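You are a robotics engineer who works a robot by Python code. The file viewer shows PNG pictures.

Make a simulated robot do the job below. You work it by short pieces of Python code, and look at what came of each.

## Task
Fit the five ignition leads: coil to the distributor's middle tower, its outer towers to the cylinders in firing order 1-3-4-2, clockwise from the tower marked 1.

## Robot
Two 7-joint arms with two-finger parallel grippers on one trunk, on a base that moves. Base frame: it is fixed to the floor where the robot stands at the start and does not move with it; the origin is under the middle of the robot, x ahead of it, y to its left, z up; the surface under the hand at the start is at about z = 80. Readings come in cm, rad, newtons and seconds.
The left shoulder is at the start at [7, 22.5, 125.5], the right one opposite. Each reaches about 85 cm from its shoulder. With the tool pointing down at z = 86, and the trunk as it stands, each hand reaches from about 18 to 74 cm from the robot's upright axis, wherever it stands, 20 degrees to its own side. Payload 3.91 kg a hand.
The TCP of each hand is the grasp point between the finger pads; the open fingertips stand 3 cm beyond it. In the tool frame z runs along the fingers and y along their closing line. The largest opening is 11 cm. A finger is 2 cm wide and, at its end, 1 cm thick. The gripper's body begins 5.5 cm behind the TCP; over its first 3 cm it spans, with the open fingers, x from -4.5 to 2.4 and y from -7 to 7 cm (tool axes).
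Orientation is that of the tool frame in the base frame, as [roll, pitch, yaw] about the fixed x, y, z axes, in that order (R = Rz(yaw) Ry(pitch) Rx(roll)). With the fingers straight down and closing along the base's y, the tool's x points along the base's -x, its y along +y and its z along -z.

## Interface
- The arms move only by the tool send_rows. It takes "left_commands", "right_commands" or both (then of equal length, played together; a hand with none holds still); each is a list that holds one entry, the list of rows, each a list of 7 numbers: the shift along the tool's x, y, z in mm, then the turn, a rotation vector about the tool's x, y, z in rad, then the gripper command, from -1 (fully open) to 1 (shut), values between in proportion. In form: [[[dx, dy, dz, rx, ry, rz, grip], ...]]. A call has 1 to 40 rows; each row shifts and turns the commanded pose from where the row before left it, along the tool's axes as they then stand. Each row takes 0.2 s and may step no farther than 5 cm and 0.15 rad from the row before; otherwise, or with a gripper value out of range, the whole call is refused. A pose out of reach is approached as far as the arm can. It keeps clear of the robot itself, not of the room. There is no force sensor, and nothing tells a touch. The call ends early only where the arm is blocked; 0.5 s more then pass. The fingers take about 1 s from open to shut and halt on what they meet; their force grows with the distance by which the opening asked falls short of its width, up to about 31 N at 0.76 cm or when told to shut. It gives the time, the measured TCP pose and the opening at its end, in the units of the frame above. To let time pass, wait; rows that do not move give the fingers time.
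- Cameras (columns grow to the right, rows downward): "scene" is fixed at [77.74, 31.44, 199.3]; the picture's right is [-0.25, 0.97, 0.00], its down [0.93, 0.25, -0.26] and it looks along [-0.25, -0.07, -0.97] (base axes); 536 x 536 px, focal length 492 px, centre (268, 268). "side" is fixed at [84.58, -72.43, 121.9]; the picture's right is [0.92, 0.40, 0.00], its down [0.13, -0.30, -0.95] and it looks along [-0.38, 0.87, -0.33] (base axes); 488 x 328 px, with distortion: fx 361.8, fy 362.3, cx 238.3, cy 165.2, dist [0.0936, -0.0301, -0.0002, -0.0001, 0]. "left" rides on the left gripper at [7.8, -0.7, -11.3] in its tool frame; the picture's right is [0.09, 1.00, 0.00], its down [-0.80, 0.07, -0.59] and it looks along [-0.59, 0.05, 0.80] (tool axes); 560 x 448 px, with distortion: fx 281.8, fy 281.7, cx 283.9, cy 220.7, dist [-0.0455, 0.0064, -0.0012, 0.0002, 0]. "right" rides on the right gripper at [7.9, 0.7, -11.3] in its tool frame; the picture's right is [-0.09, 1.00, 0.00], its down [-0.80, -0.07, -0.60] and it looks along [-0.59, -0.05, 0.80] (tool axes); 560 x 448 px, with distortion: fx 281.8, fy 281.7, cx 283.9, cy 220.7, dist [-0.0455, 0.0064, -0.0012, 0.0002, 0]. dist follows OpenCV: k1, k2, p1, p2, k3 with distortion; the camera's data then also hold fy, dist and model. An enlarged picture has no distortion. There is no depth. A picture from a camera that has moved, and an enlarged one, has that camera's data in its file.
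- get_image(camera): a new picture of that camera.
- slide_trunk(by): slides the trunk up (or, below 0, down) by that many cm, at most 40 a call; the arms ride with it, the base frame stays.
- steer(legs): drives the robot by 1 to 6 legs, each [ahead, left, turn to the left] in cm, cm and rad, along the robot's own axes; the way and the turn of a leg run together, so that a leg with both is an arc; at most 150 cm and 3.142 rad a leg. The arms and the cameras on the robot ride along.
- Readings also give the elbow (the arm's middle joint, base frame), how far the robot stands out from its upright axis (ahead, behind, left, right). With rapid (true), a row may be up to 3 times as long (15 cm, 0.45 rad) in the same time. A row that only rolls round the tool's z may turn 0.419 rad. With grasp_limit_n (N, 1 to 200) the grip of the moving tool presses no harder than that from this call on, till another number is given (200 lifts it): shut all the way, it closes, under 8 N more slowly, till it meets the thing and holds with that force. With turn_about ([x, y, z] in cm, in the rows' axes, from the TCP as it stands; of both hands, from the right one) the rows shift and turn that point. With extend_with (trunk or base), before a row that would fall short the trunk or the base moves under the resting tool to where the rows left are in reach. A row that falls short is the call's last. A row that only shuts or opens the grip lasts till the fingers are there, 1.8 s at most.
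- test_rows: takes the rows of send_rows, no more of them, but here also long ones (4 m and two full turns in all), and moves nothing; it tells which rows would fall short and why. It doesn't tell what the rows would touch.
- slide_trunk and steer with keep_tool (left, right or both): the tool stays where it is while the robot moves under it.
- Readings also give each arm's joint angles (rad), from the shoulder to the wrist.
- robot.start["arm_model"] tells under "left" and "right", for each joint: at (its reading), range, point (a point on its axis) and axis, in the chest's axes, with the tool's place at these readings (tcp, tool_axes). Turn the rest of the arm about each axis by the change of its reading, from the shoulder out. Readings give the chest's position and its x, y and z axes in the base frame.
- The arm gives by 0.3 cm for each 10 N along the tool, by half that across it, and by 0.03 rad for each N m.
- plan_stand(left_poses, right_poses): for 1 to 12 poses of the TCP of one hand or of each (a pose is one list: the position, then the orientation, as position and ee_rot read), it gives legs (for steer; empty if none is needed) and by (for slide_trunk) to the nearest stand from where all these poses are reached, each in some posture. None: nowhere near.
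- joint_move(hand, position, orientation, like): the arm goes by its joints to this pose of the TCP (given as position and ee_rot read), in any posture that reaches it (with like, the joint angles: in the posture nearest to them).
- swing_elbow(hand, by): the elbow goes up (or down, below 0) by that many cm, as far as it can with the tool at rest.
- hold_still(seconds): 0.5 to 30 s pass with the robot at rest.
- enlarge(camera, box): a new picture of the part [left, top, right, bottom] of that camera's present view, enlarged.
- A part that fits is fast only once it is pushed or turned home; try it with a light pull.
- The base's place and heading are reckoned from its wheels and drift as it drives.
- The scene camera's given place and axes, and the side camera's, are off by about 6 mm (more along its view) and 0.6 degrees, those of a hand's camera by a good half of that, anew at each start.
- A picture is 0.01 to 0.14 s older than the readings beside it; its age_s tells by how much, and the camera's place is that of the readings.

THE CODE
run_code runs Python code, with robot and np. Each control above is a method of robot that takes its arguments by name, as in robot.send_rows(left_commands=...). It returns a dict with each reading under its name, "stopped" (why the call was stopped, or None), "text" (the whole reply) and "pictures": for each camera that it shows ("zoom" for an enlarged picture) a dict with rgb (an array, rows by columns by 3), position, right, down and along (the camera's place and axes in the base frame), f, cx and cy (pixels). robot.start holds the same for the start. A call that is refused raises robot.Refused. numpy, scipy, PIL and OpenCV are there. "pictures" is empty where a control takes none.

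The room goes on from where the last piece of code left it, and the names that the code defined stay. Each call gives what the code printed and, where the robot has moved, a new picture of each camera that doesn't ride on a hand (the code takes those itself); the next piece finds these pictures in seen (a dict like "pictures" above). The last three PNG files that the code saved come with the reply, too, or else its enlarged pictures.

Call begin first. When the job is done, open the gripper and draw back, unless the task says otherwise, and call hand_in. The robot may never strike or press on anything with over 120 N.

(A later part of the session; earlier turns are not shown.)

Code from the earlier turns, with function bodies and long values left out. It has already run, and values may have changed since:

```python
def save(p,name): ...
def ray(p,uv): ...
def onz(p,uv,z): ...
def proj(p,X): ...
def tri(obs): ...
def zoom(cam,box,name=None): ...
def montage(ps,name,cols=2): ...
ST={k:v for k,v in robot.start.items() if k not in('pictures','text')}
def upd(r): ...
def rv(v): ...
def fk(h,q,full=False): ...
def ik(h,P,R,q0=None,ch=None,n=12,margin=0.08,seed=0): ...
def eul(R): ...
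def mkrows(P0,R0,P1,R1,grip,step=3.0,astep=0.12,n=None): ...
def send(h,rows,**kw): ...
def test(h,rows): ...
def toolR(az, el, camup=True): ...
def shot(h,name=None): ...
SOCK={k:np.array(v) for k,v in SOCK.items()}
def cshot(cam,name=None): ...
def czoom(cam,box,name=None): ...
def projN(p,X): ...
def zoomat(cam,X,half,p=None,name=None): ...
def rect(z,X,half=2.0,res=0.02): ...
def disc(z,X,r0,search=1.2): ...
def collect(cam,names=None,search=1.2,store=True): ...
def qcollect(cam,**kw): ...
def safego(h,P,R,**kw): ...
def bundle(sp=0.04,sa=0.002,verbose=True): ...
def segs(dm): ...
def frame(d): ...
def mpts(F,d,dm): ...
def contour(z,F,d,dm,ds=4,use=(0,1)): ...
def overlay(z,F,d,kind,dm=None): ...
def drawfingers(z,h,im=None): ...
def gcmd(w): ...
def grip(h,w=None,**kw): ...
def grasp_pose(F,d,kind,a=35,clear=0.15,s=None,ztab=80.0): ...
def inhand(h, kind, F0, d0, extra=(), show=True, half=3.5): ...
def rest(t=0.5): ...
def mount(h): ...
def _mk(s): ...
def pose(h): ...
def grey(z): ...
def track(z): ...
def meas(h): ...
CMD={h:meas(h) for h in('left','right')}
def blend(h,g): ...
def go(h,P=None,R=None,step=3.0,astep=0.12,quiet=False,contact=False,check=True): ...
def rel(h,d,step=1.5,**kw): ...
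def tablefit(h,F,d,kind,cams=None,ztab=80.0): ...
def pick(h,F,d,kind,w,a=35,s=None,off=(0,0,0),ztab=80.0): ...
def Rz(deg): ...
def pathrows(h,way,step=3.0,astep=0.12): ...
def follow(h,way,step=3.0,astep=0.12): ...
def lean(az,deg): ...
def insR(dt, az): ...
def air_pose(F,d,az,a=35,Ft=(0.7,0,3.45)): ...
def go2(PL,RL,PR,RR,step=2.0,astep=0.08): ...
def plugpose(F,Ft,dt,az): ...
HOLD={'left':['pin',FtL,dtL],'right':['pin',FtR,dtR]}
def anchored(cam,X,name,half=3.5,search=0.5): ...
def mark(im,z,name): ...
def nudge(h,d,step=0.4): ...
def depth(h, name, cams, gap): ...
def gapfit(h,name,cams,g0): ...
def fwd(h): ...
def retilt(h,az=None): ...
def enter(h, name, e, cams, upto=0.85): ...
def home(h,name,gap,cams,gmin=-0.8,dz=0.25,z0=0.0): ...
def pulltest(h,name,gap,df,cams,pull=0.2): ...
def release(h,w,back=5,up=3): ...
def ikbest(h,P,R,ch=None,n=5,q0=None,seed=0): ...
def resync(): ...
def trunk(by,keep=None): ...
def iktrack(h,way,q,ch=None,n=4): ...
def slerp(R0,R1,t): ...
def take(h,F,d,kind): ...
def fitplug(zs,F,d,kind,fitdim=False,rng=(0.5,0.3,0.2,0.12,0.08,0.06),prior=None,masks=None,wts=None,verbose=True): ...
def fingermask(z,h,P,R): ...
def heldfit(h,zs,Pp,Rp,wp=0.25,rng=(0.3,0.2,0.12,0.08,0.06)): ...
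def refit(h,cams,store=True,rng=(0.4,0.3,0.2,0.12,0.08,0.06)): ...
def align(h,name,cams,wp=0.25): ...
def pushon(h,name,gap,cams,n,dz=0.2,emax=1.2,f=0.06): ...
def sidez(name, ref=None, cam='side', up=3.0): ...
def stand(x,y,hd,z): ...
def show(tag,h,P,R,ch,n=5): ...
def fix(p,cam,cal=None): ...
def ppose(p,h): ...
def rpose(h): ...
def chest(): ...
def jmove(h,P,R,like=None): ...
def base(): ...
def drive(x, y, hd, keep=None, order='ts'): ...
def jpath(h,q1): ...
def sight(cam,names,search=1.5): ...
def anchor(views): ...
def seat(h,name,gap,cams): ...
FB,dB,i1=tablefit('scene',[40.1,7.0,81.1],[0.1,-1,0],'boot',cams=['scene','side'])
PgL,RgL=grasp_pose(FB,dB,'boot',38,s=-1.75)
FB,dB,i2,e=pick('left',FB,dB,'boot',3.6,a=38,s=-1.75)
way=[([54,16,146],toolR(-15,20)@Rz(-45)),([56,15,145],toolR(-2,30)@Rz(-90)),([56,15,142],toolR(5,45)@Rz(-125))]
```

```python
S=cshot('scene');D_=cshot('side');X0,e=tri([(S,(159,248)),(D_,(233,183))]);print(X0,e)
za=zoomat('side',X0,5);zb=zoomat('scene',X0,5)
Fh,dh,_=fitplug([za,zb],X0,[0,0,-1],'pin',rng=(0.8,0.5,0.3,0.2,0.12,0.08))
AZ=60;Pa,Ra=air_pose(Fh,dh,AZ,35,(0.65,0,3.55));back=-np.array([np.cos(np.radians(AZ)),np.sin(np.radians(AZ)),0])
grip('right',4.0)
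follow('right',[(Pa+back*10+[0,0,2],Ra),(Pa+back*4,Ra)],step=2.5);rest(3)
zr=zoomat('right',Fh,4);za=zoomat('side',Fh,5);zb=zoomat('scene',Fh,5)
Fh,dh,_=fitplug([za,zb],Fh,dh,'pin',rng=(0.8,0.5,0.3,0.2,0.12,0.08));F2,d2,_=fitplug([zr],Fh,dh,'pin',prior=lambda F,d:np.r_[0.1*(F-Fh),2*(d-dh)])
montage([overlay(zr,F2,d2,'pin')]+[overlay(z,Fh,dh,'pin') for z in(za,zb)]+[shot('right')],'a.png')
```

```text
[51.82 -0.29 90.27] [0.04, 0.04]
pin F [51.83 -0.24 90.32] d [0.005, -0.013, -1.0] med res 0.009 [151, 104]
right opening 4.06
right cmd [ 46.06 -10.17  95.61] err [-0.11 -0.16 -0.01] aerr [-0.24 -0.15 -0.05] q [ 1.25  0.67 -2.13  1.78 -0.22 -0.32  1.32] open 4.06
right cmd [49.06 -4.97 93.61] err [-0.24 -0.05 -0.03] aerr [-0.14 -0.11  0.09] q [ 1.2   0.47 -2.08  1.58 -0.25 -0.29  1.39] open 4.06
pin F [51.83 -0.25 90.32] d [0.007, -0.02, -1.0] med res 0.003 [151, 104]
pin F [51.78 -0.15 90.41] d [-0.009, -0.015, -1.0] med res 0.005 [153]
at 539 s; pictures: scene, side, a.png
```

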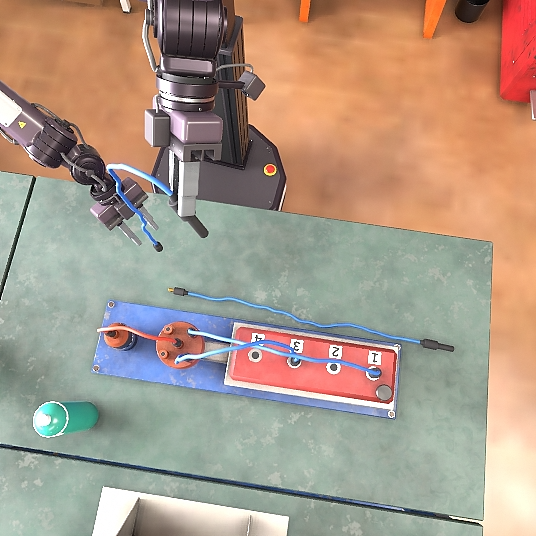

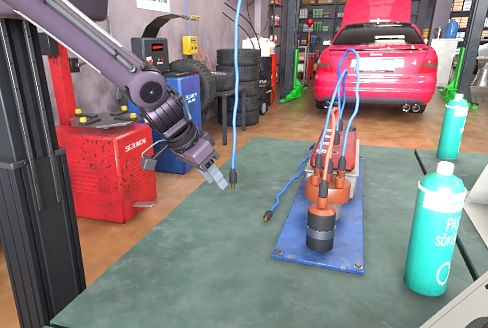

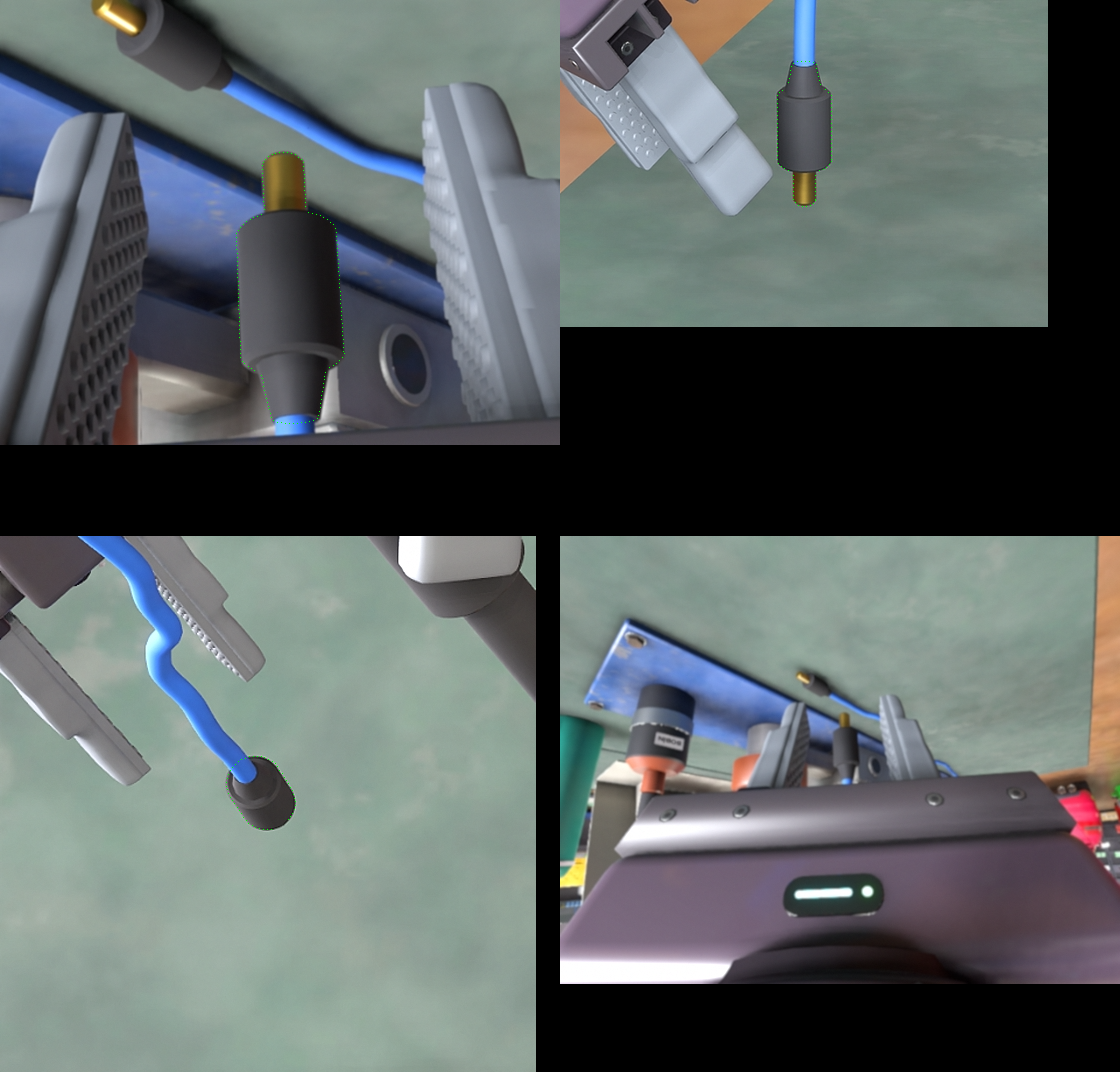

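```python
Pa,Ra=air_pose((Fh+F2)/2,dh,AZ,37,(0.68,0,3.55))
go('right',Pa,Ra,step=0.6);rest(1.5)
HOLD['right']=['pin',np.array([0.68,0,3.55]),np.array([0.602,0,0.799])]
i0=refit('right',['right','side','scene'],store=False)
grip('right')
i1=refit('right',['right','side','scene'])
PL,RL=plugpose([54,20,136],*HOLD['left'][1:],-10);PR,RR=plugpose([54,-3,112],*HOLD['right'][1:],62)
go2(PL,RL,PR,RR)
PL,RL=plugpose([48,27,122],*HOLD['left'][1:],0);PR,RR=plugpose([60,1,130],*HOLD['right'][1:],70)
go2(PL,RL,PR,RR)
trunk(124.5-ST['chest position'][2])
montage(i1,'a.png')
```

```text
right cmd [50.99 -1.51 93.63] err [ 0.23 -0.11 -0.05] aerr [ 0.08  0.3  -0.1 ] q [ 1.18  0.37 -2.03  1.45 -0.27 -0.27  1.4 ] open 4.06
right held [0.69 0.07 3.52] [0.587, 0.019, 0.81] a 35.9 was [0.68 0.   3.55]
right opening 1.57
right held [ 0.69 -0.06  3.55] [0.561, 0.035, 0.827] a 34.2 was [0.68 0.   3.55]
left [ 52.37  20.29 139.5 ] err [-0.07 -0.01 -0.05] q [ 2.51  1.22 -1.98  2.17 -1.32  0.07  2.37]
right [ 53.27  -4.23 115.32] err [ 0.07 -0.16 -0.03] q [ 1.61  0.59 -1.83  1.84 -0.74 -0.12  1.69]
left [ 46.34  27.   125.5 ] err [ 0.03 -0.05  0.01] q [ 2.29  1.71 -2.09  2.42 -1.25 -0.35  2.23]
right [ 59.45  -0.32 133.32] err [ 0.02 -0.02 -0.  ] q [ 1.91  0.39 -1.66  1.49 -1.01  0.33  1.63]
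chest [3.62, -5.77, 124.46] [array([ 46.27,  27.06, 106.35]), array([ 59.6 ,  -0.34, 114.17])]
at 553 s; pictures: scene, side, a.png
```

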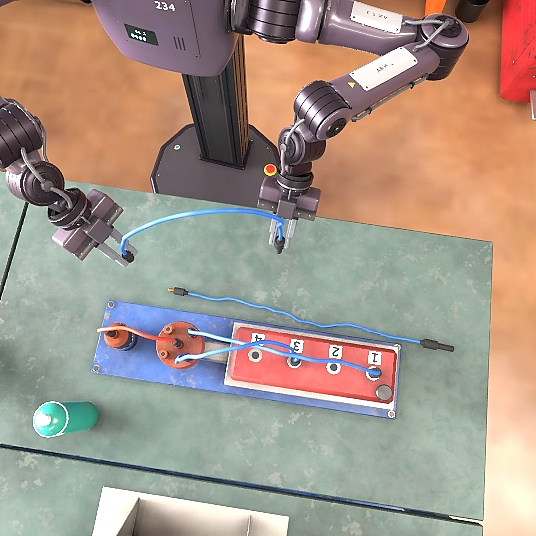

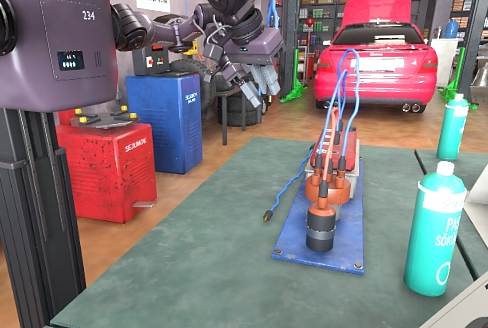

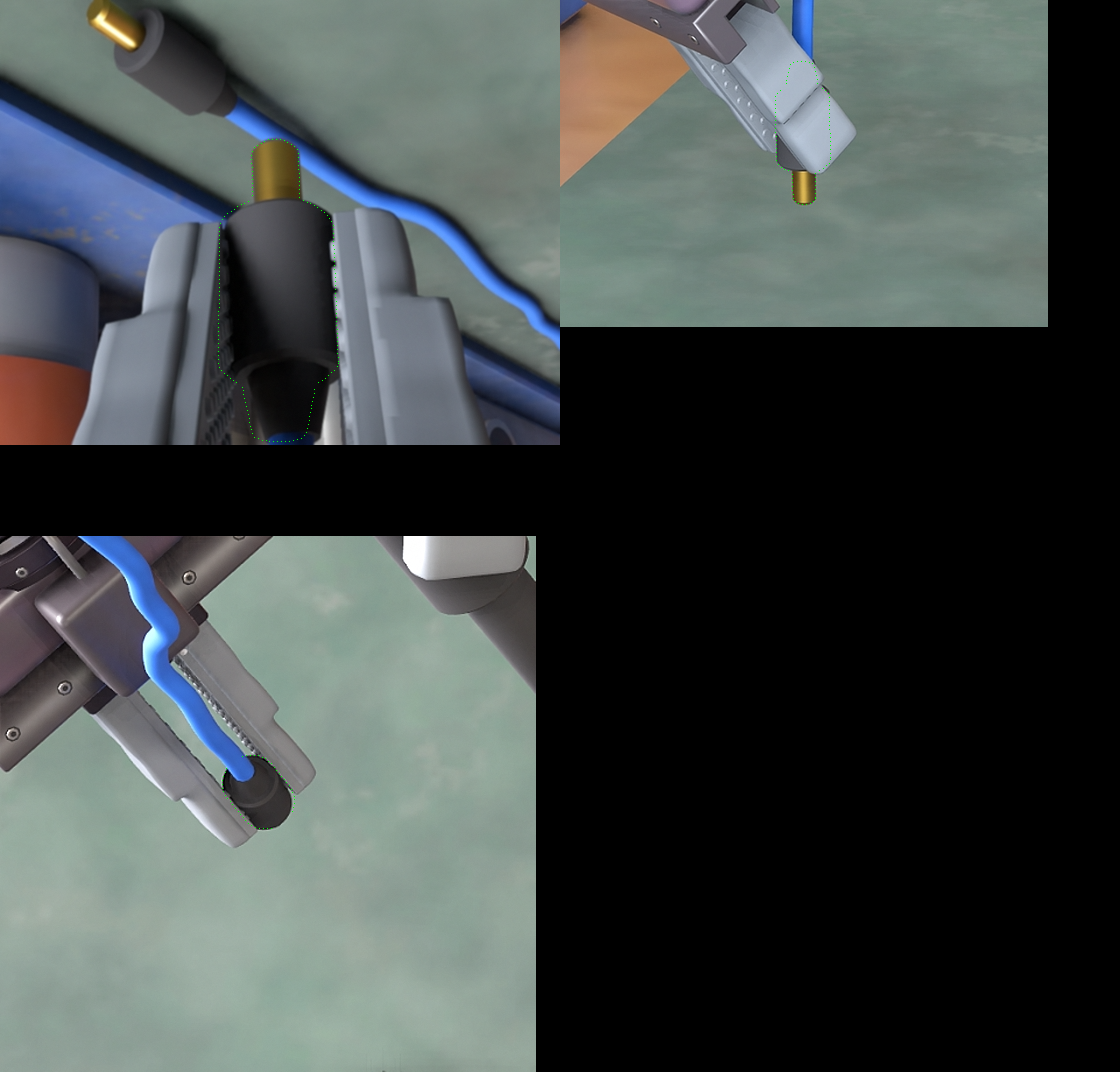

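```python
HOLD['right']=['pin',np.array([0.68,0,3.57]),np.array([0.595,0,0.804])];H=HOLD['right'][1:]
go('right',*plugpose([62,2,112],*H,80),step=1.5,astep=0.06)
bx,by,bh=base();r=drive(bx,by,50,keep='both');print(ST['left_joint angles'],ST['right_joint angles'],ST['right_elbow'])
V=[];v,im=sight('right',['t2','t4','c4','c2']);V.append(v)
v,im2=sight('left',['t2','t4','c4','c2']);V.append(v)
montage([shot('right'),shot('left')],'a.png')
```

```text
right cmd [ 61.73   0.45 115.27] err [-0.12  0.09 -0.09] aerr [ 0.31 -0.36  0.15] q [ 1.91  0.33 -1.7   1.33 -0.96  0.5   1.42] open 1.57
base [ 2.92 -6.05 48.75] [array([ 47.1 ,  25.85, 106.31]), array([ 61.8 ,  -1.12, 115.09])]
[1.974, 0.223, -1.941, 1.703, -0.705, -0.051, 2.251] [2.072, 1.772, -1.545, 2.047, -1.435, 0.288, 1.421] [44.04, -38.28, 122.44]
   right t2 [ 0.1  -0.59  0.  ] 
   right t4 [ 0.1  -0.66  0.  ] 
   right c4 [ 0.31 -0.65  0.  ] 
   right c2 [ 1.85 -0.74  0.  ] BAD
   left t2 [ 0.31 -0.77  0.  ] 
   left t4 [-0.94  0.74  0.  ] BAD
   left c4 [-1.7   0.44  0.  ] BAD
   left c2 [ 0.62 -0.7   0.  ]
at 563 s; pictures: scene, side, a.png
```

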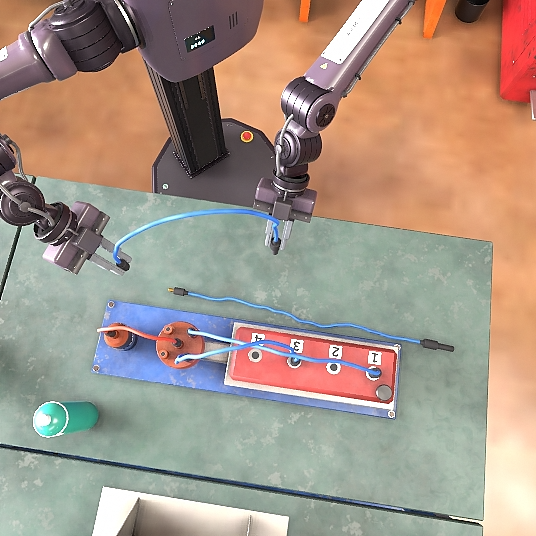

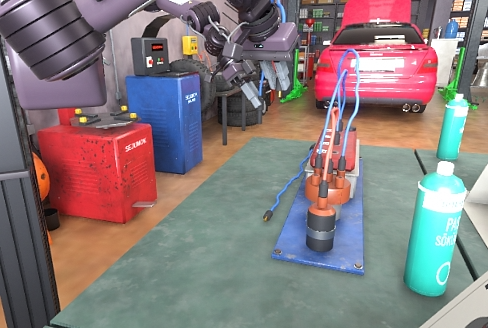

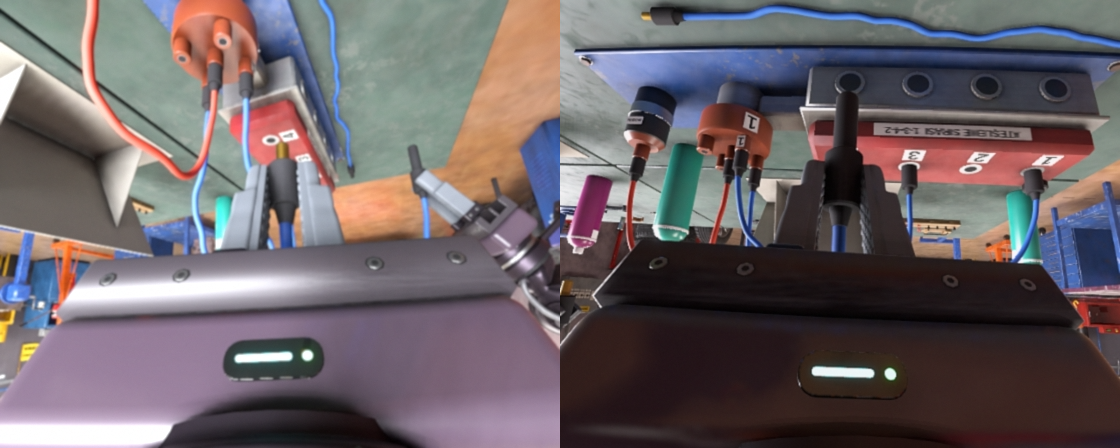

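```python
anchor(V);print(base());AZ=118
go('left',*plugpose([45,27,103],*HOLD['left'][1:],5),step=1.5,astep=0.06)
way=[plugpose([66,5,112],*H,100),plugpose([75.5,6.5,111.5],*H,113),plugpose(SOCK['t4']+[1.8,-0.5,12],*H,AZ),plugpose(SOCK['t4']+[1.8,0,4.5],*H,AZ),plugpose(SOCK['t4']+[0,0,-1],*H,AZ)]
print(test('right',pathrows('right',way,3,0.12)))
follow('right',way[:3],step=1.5,astep=0.06);print(ST['right_elbow'])
montage([shot('right'),zoomat('side',[78,2,102],16),zoomat('scene',[78,2,102],16)],'a.png')
```

```text
anchor shift [-0.31  0.64] turn deg 0.60 rms 0.39 [ 0.05 -0.06  0.02 -0.05  0.06 -0.03]
(np.float64(2.902486818332859), np.float64(-6.0898457822215475), np.float64(49.351505871809714))
left cmd [ 43.35  26.86 106.5 ] err [-0.09  0.17  0.11] aerr [-0.13  0.02  0.18] q [ 2.    0.31 -1.93  1.84 -0.78 -0.14  2.37] open 1.91
every row is in reach
right cmd [ 66.27   3.45 115.27] err [-0.23  0.08  0.07] aerr [ 0.02 -0.01 -0.01] q [ 1.99  1.49 -1.58  1.64 -1.46  0.47  0.96] open 1.54
right cmd [ 76.12   5.05 114.77] err [0.05 0.18 0.  ] aerr [-0.    0.18 -0.26] q [ 2.15  0.96 -2.25  0.81 -1.48  0.97  0.29] open 1.54
right cmd [ 77.26   6.4  107.44] err [-0.14  0.07  0.17] aerr [ 0.14 -0.24  0.08] q [ 1.99  0.92 -2.31  0.77 -1.26  1.09  0.3 ] open 1.54
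[53.87, -17.53, 131.64]
at 572 s; pictures: scene, side, a.png
```

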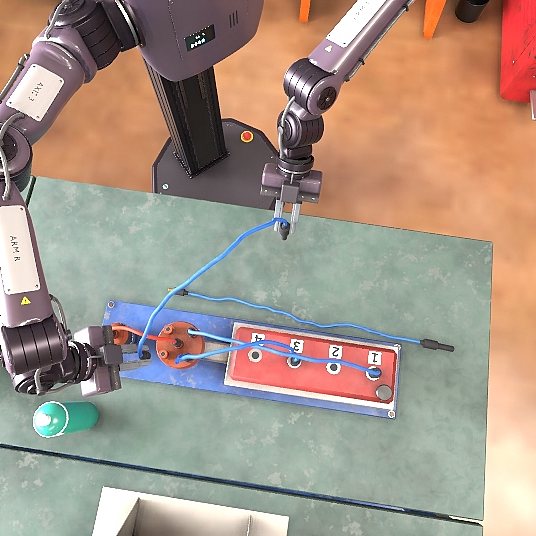

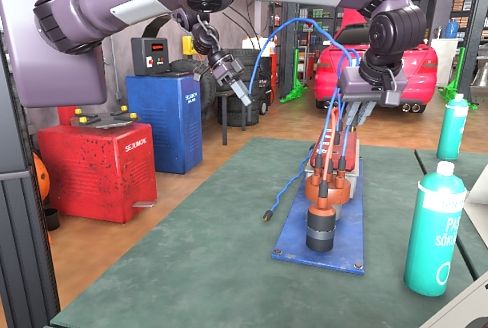

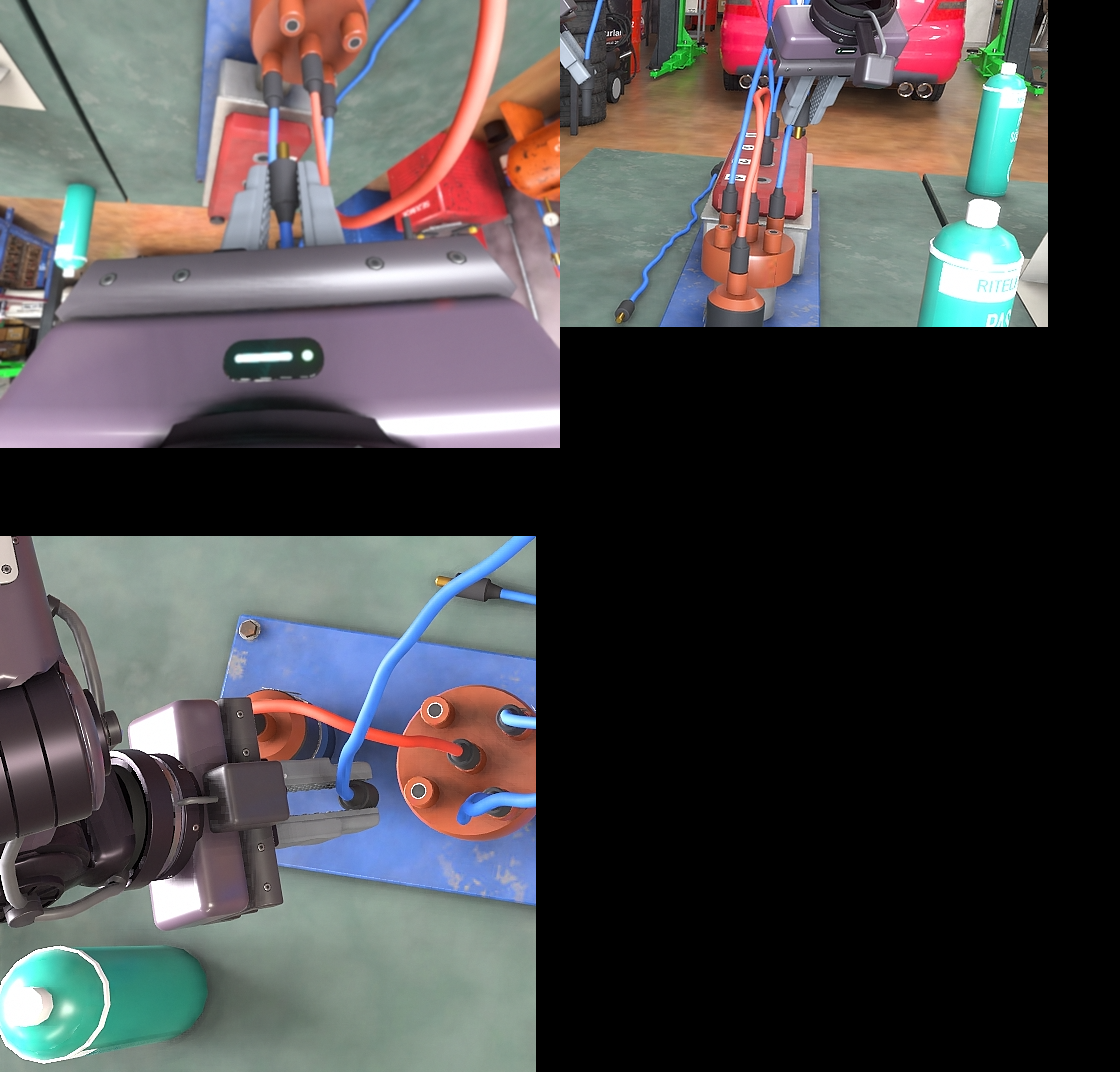

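```python
follow('right',[plugpose(SOCK['t4']+[2.0,0,8],*H,AZ),plugpose(SOCK['t4']+[1.8,0,4.5],*H,AZ),plugpose(SOCK['t4']+[0,0,3.5],*H,AZ),plugpose(SOCK['t4']+[0,0,2.5],*H,AZ)],step=0.8);rest()
e,d,i1=align('right','t4',['right','side','scene'])
montage(i1+[zoomat('side',[78,2,102],16)],'a.png')
```

```text
right cmd [ 77.46   6.9  103.44] err [ 0.04 -0.05 -0.08] aerr [-0.02  0.17  0.09] q [ 1.86  0.91 -2.25  0.74 -1.17  1.06  0.33] open 1.54
right cmd [77.26  6.9  99.94] err [-0.13 -0.13 -0.12] aerr [-0.05  0.21  0.14] q [ 1.77  0.95 -2.17  0.77 -1.11  1.    0.36] open 1.54
right cmd [75.46  6.9  98.94] err [ 0.02 -0.06 -0.09] aerr [-0.02  0.17  0.15] q [ 1.76  1.03 -2.08  0.91 -1.1   0.89  0.4 ] open 1.54
right cmd [75.46  6.9  97.94] err [-0.01  0.03  0.02] aerr [-0.02 -0.38  0.12] q [ 1.72  1.03 -2.07  0.9  -1.08  0.9   0.4 ] open 1.54
   right disc shift [ 0.05  0.02 -0.01] r 0.43 e 0.005 
   side disc shift [-0. -0. -0.] r 0.43 e 0.013 
   scene disc shift [ 0.17 -0.04  0.  ] r 0.46 e 0.072 BAD
right t4 tip-socket [-0.09  0.1   1.2 ] tilt deg [-0.94 -1.49] | hand-cam only [-0.07  0.16  1.14] | cmd [-0.01  0.01  1.11] | in hand [0.67 0.01 3.52] [0.61 0.03 0.79]
at 578 s; pictures: scene, side, a.png
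```

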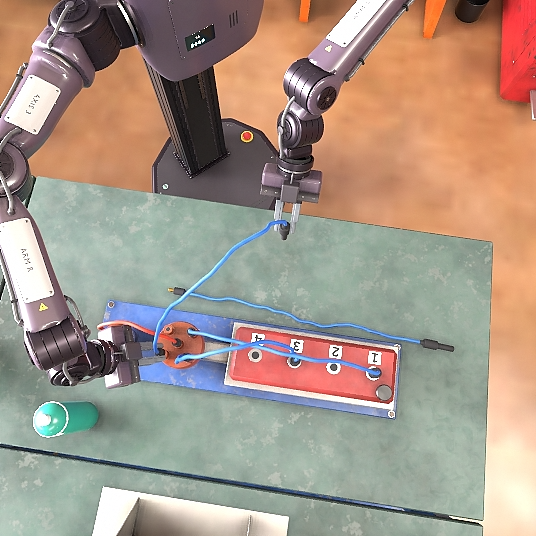

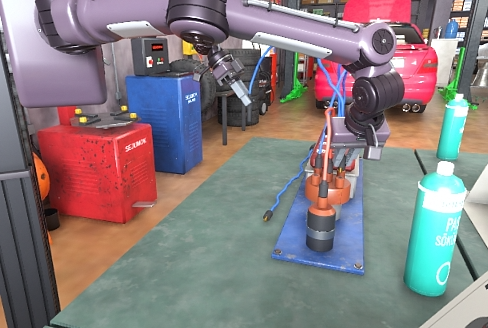

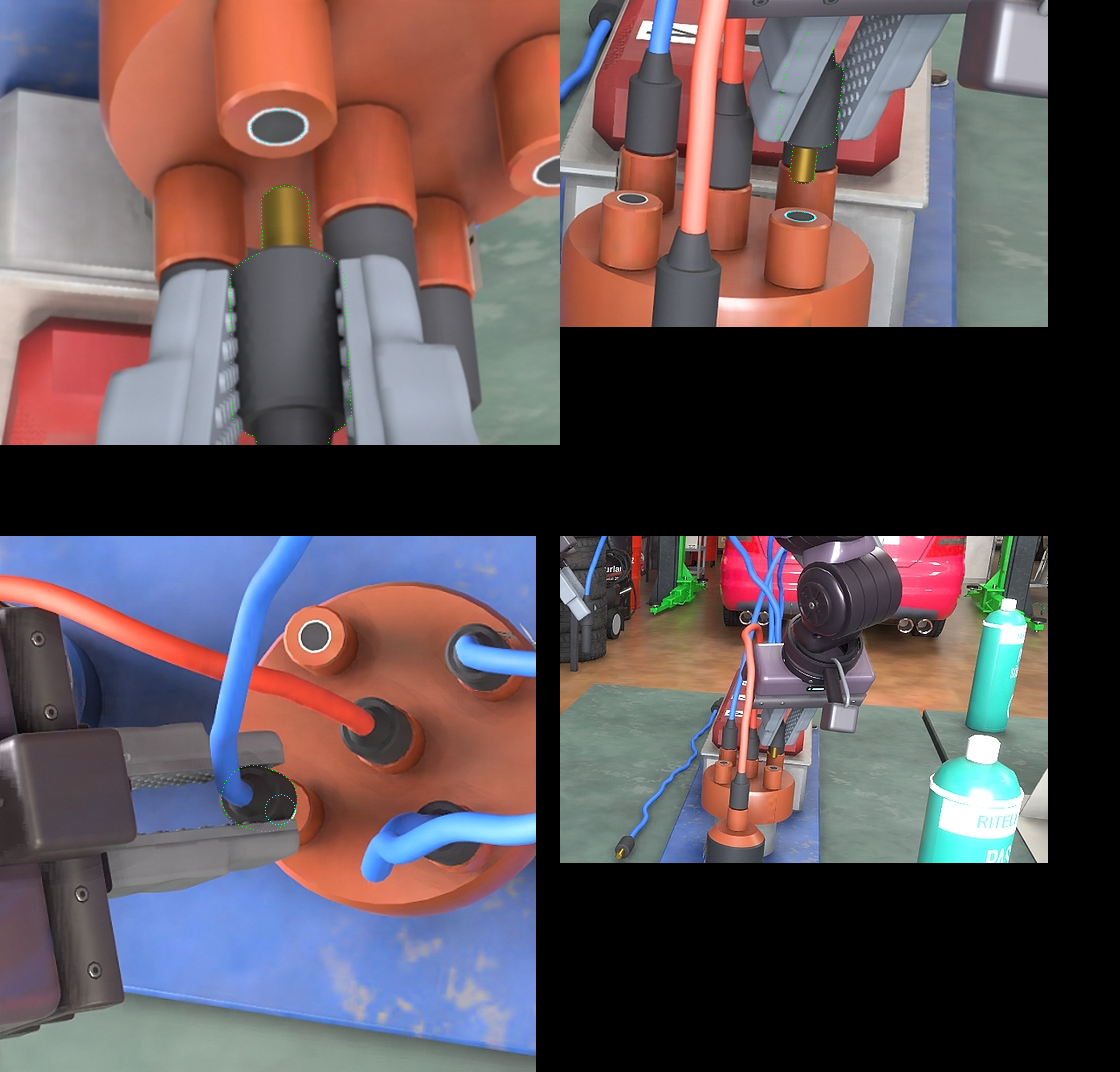

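```python
nudge('right',[0.08,-0.12,-0.35])
e,d,i1=align('right','t4',['right','side','scene'])
i3=[]
if np.hypot(*e[:2])<0.12:
    gap,i3=enter('right','t4',e,['right','side'])
    if gap<0.9:
        gap,df,ims=home('right','t4',gap,['right','side'],z0=0.0);i3+=ims[-2:]
montage(i1[:2]+i3,'a.png')
```

```text
right disc shift [0.02 0.07 0.08] r 0.43 e 0.005 
   side disc shift [-0.   -0.   -0.01] r 0.43 e 0.012 
   scene disc shift [ 0.05  0.01 -0.  ] r 0.46 e 0.056 BAD
right t4 tip-socket [-0.02 -0.02  0.87] tilt deg [-0.97 -1.23] | hand-cam only [ 0.03 -0.03  0.86] | cmd [ 0.07 -0.11  0.76] | in hand [0.63 0.01 3.6 ] [0.61 0.02 0.79]
gap cmd 1.30 err [ 0.06  0.05 -0.01]
gap cmd 1.05 err [-0.06 -0.02  0.03]
gap cmd 0.85 err [ 0.08 -0.09  0.18]
gap cmd 0.60 err [ 0.08 -0.04  0.1 ] true gap 0.70 1.54
gap cmd 0.35 err [-0.03 -0.02  0.29] true gap 0.64 1.54
gap cmd 0.10 err [ 0.07 -0.18  0.47] true gap 0.57 1.54
gap cmd -0.15 err [ 0.03 -0.22  0.58] true gap 0.43 1.54
gap cmd -0.40 err [ 0.07 -0.25  0.48] true gap 0.08 1.54
at 588 s; pictures: scene, side, a.png
```

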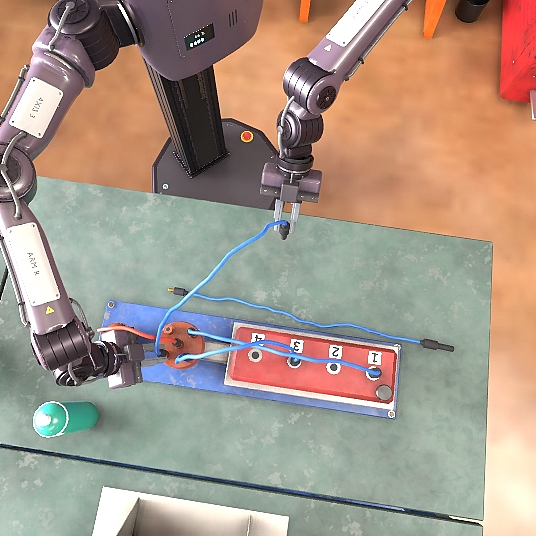

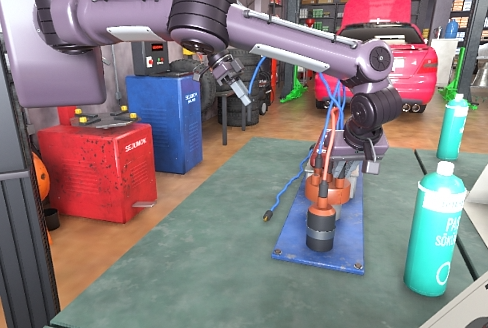

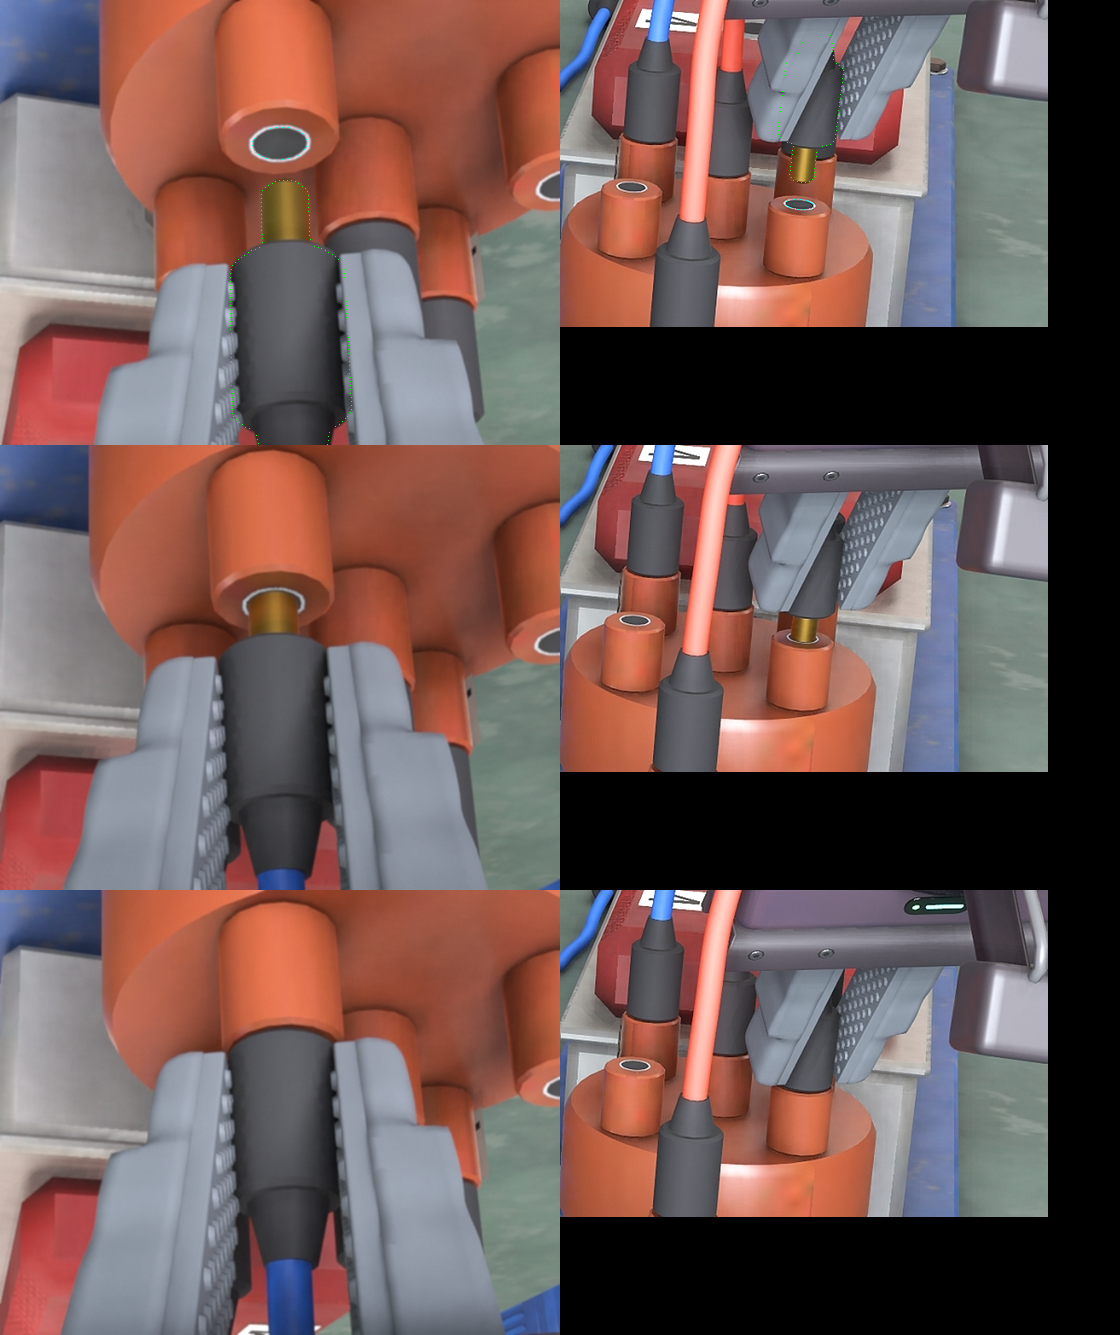

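```python
er=nudge('right',[0,0,-0.25]);gap-=0.25;print(gap,er)
i1=pulltest('right','t4',gap,df,['right','side'])
grip('right',2.4)
f=fwd('right');P,R=CMD['right']
way=[(P-2.2*f+[0.2,0,1.2],R),(P-2.8*f+[1.0,0,6],R),(P+[2.5,-4,13],Rz(-3)@R),(P+[1,-6,19.5],Rz(-12)@R),(P+[-15,-9,20.5],Rz(-38)@R)]
print(test('right',pathrows('right',way,3,0.12)))
follow('right',way[:3],step=1.0,astep=0.06)
montage(i1+[zoomat('side',[75,5,102],16),zoomat('scene',[75,5,102],14)],'a.png')
```

```text
-0.65 [ 0.06 -0.25  0.73]
pull [ 0.02 -0.05 -0.06]
neutral [-0.01 -0.06  0.13]
right opening 2.42
right hand would fall short: row 12, 13, 14, 15 (row 12: joint 5 at its end (1 is at the shoulder); short by 0.6 cm and 0.017 rad; another posture of the arm reaches the last pose; with extend_with the robot looks for a place from which the rows are in reach)
right cmd [76.79  4.87 96.53] err [-0.1  -0.12  0.1 ] aerr [ 0.05 -0.16  0.01] q [ 1.69  1.   -2.12  0.8  -1.07  0.97  0.34] open 2.42
right cmd [ 77.87   4.34 101.33] err [ 0.11 -0.03  0.1 ] aerr [ 0.01 -0.09  0.01] q [ 1.82  0.95 -2.25  0.72 -1.17  1.08  0.27] open 2.42
right cmd [ 78.05   2.81 108.33] err [-0.09 -0.05  0.09] aerr [ 0.16 -0.24 -0.28] q [ 2.06  0.97 -2.39  0.78 -1.29  1.11  0.27] open 2.42
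at 598 s; pictures: scene, side, a.png
```

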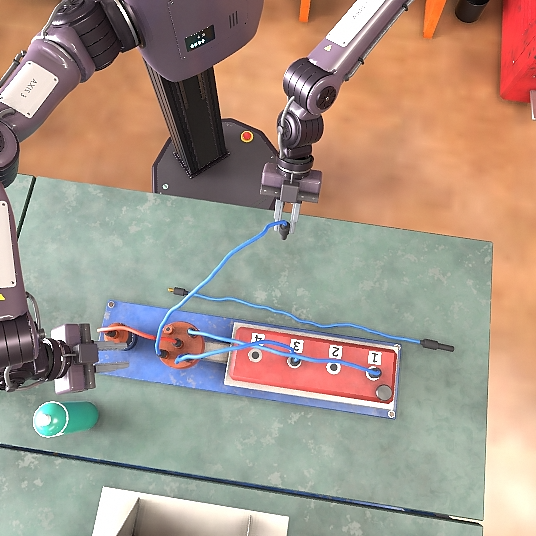

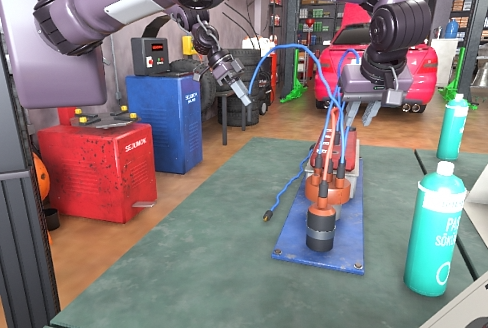

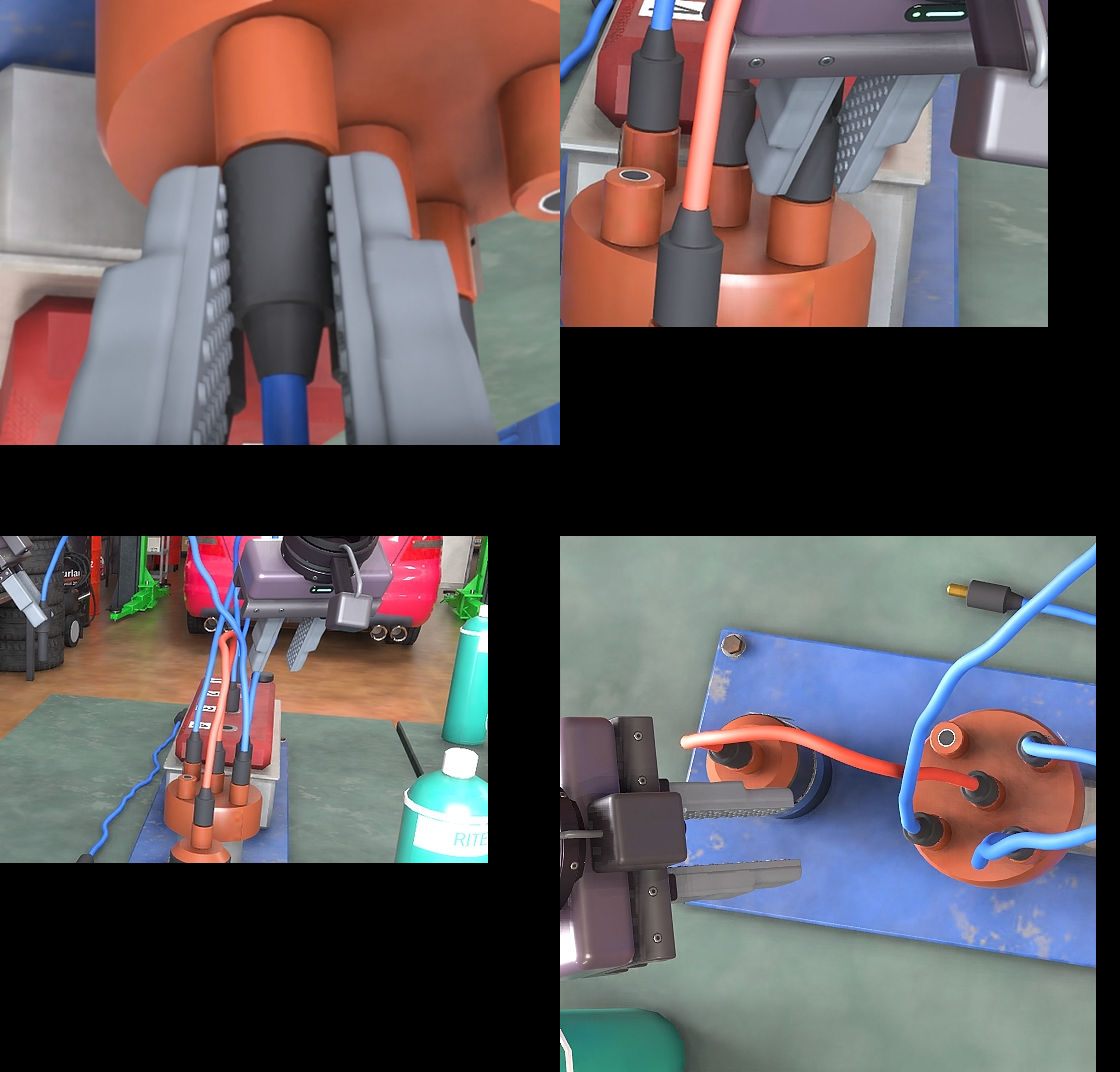

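```python
follow('right',[([77,1,115],toolR(105,45,False)),([62,-1,115.5],toolR(82,42,False))],step=2,astep=0.08)
go('left',*plugpose([48,28,102],*HOLD['left'][1:],-5),step=1.5,astep=0.06)
bx,by,bh=base();r=drive(bx,by,0,keep='left');print(ST['left_joint angles'],ST['left_elbow'])
H=HOLD['left'][1:];V=[]
for X in([55,26,101],[59,31,101]):
    go('left',*plugpose(X,*H,0),step=1.5,astep=0.06);v,im=sight('left',['t2','c4','c2']);V.append(v)
anchor(V);print(base())
i1=refit('left',['left','side'])
montage(i1+[shot('left')],'a.png')
```

```text
right cmd [ 77.   1. 115.] err [ 0.03  0.07 -0.05] aerr [ 0.   -0.11  0.01] q [ 2.22  1.2  -2.17  0.95 -1.4   0.92  0.44] open 2.42
right cmd [ 62.   -1.  115.5] err [-0.16  0.22  0.03] aerr [-0.19  0.09  0.05] q [ 2.28  1.93 -1.75  2.07 -1.32  0.32  1.29] open 2.42
left cmd [ 46.35  28.14 105.5 ] err [-0.11  0.01 -0.01] aerr [-0.1  -0.23  0.02] q [ 1.93  0.28 -1.96  1.69 -0.65 -0.02  2.11] open 1.91
base [ 3.24 -5.87  0.59] [array([ 45.72,  28.9 , 105.6 ]), array([ 45.9 , -46.47, 115.59])]
[2.283, 1.805, -2.101, 2.37, -1.201, -0.307, 2.005] [7.31, 46.04, 120.38]
left cmd [ 53.34  26.   104.5 ] err [ 0.03 -0.07  0.05] aerr [0.28 0.06 0.1 ] q [ 2.17  1.39 -2.16  2.18 -1.   -0.36  2.24] open 1.91
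   left t2 [0.24 0.46 0.  ] 
   left c4 [0.04 0.7  0.  ] BAD
   left c2 [-0.18  0.88  0.  ] 
left cmd [ 57.34  31.   104.5 ] err [ 0.1  -0.03 -0.07] aerr [-0.06 -0.35 -0.15] q [ 2.12  1.39 -2.15  1.98 -0.92 -0.27  2.07] open 1.91
   left t2 [0.  0.6 0. ] 
   left c4 [-0.21  0.7   0.  ] 
   left c2 [-0.43  0.78  0.  ] 
anchor shift [ 0.25 -0.67] turn deg -0.65 rms 0.56 [-0.02  0.03 -0.17  0.02 -0.03 -0.08]
(np.float64(3.176304249308939), np.float64(-5.812370015815446), np.float64(-0.054110366767080705))
left held [0.93 0.03 4.  ] [0.612, -0.001, 0.791] a 37.7 was [0.85 0.   3.78]
at 615 s; pictures: scene, side, a.png
```

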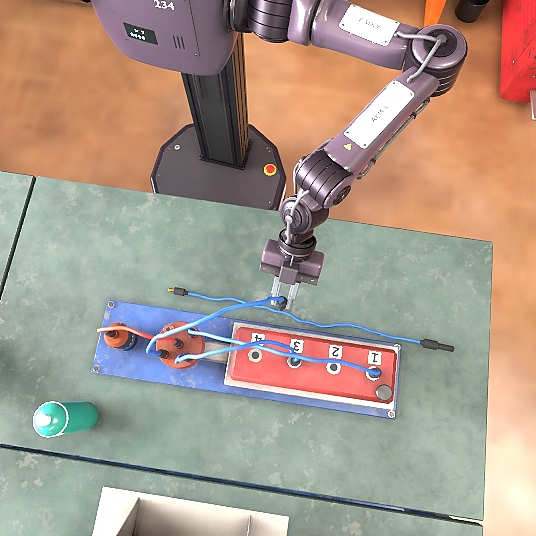

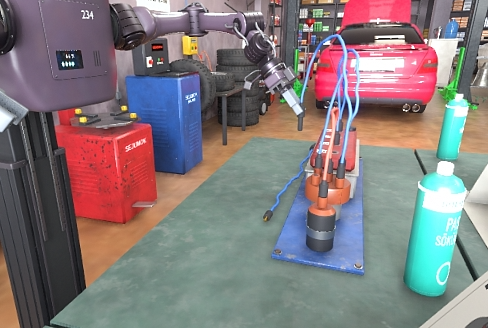

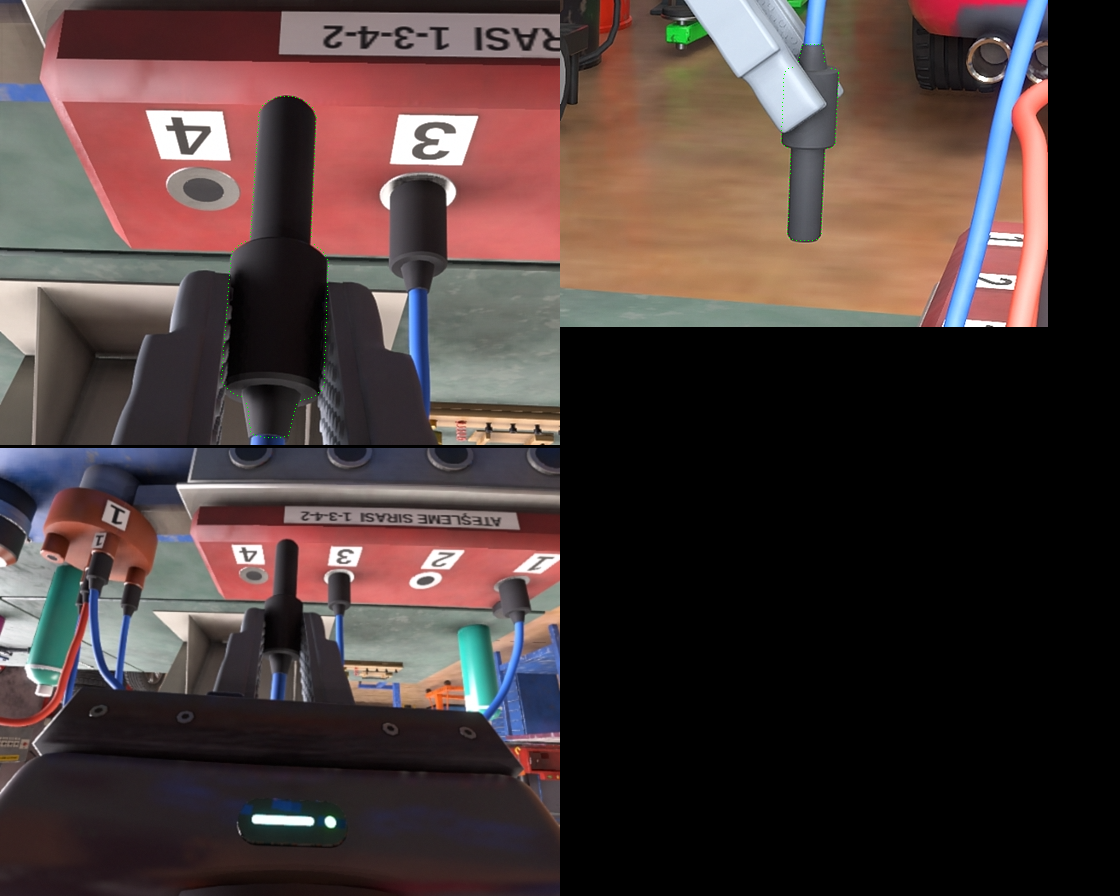

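```python
H=HOLD['left'][1:]
follow('left',[plugpose(SOCK['c4']+[-6,0,6.5],*H,3),plugpose(SOCK['c4']+[0,0,6.0],*H,3),plugpose(SOCK['c4']+[0,0,5.4],*H,3)],step=0.8);rest()
e,d,i2=align('left','c4',['left','side'])
montage(i2+[zoomat('side',[72,25,105],22),zoomat('scene',[72,25,105],22)],'a.png')
```

```text
left cmd [ 62.31  27.49 102.42] err [-0.22 -0.02 -0.16] aerr [-0.06  0.03  0.05] q [ 2.    1.16 -2.13  1.84 -0.85 -0.3   2.23] open 1.91
left cmd [ 68.31  27.49 101.92] err [-0.19 -0.08 -0.09] aerr [-0.03  0.01  0.15] q [ 1.94  0.97 -2.13  1.59 -0.79 -0.21  2.2 ] open 1.91
left cmd [ 68.31  27.49 101.32] err [ 0.11 -0.15 -0.01] aerr [-0.01 -0.05  0.15] q [ 1.92  0.97 -2.13  1.58 -0.77 -0.21  2.2 ] open 1.91
   left disc shift [-0.03  0.02 -0.03] r 0.82 e 0.003 
   side disc shift [-0.13 -0.02 -0.  ] r 0.73 e 0.099 BAD
left c4 tip-socket [ 0.05 -0.07  1.46] tilt deg [0.22 0.12] | hand-cam only [ 0.01 -0.08  1.49] | cmd [ 0.03 -0.03  1.5 ] | in hand [0.93 0.03 4.05] [0.61 0.   0.79]
at 620 s; pictures: scene, side, a.png
```

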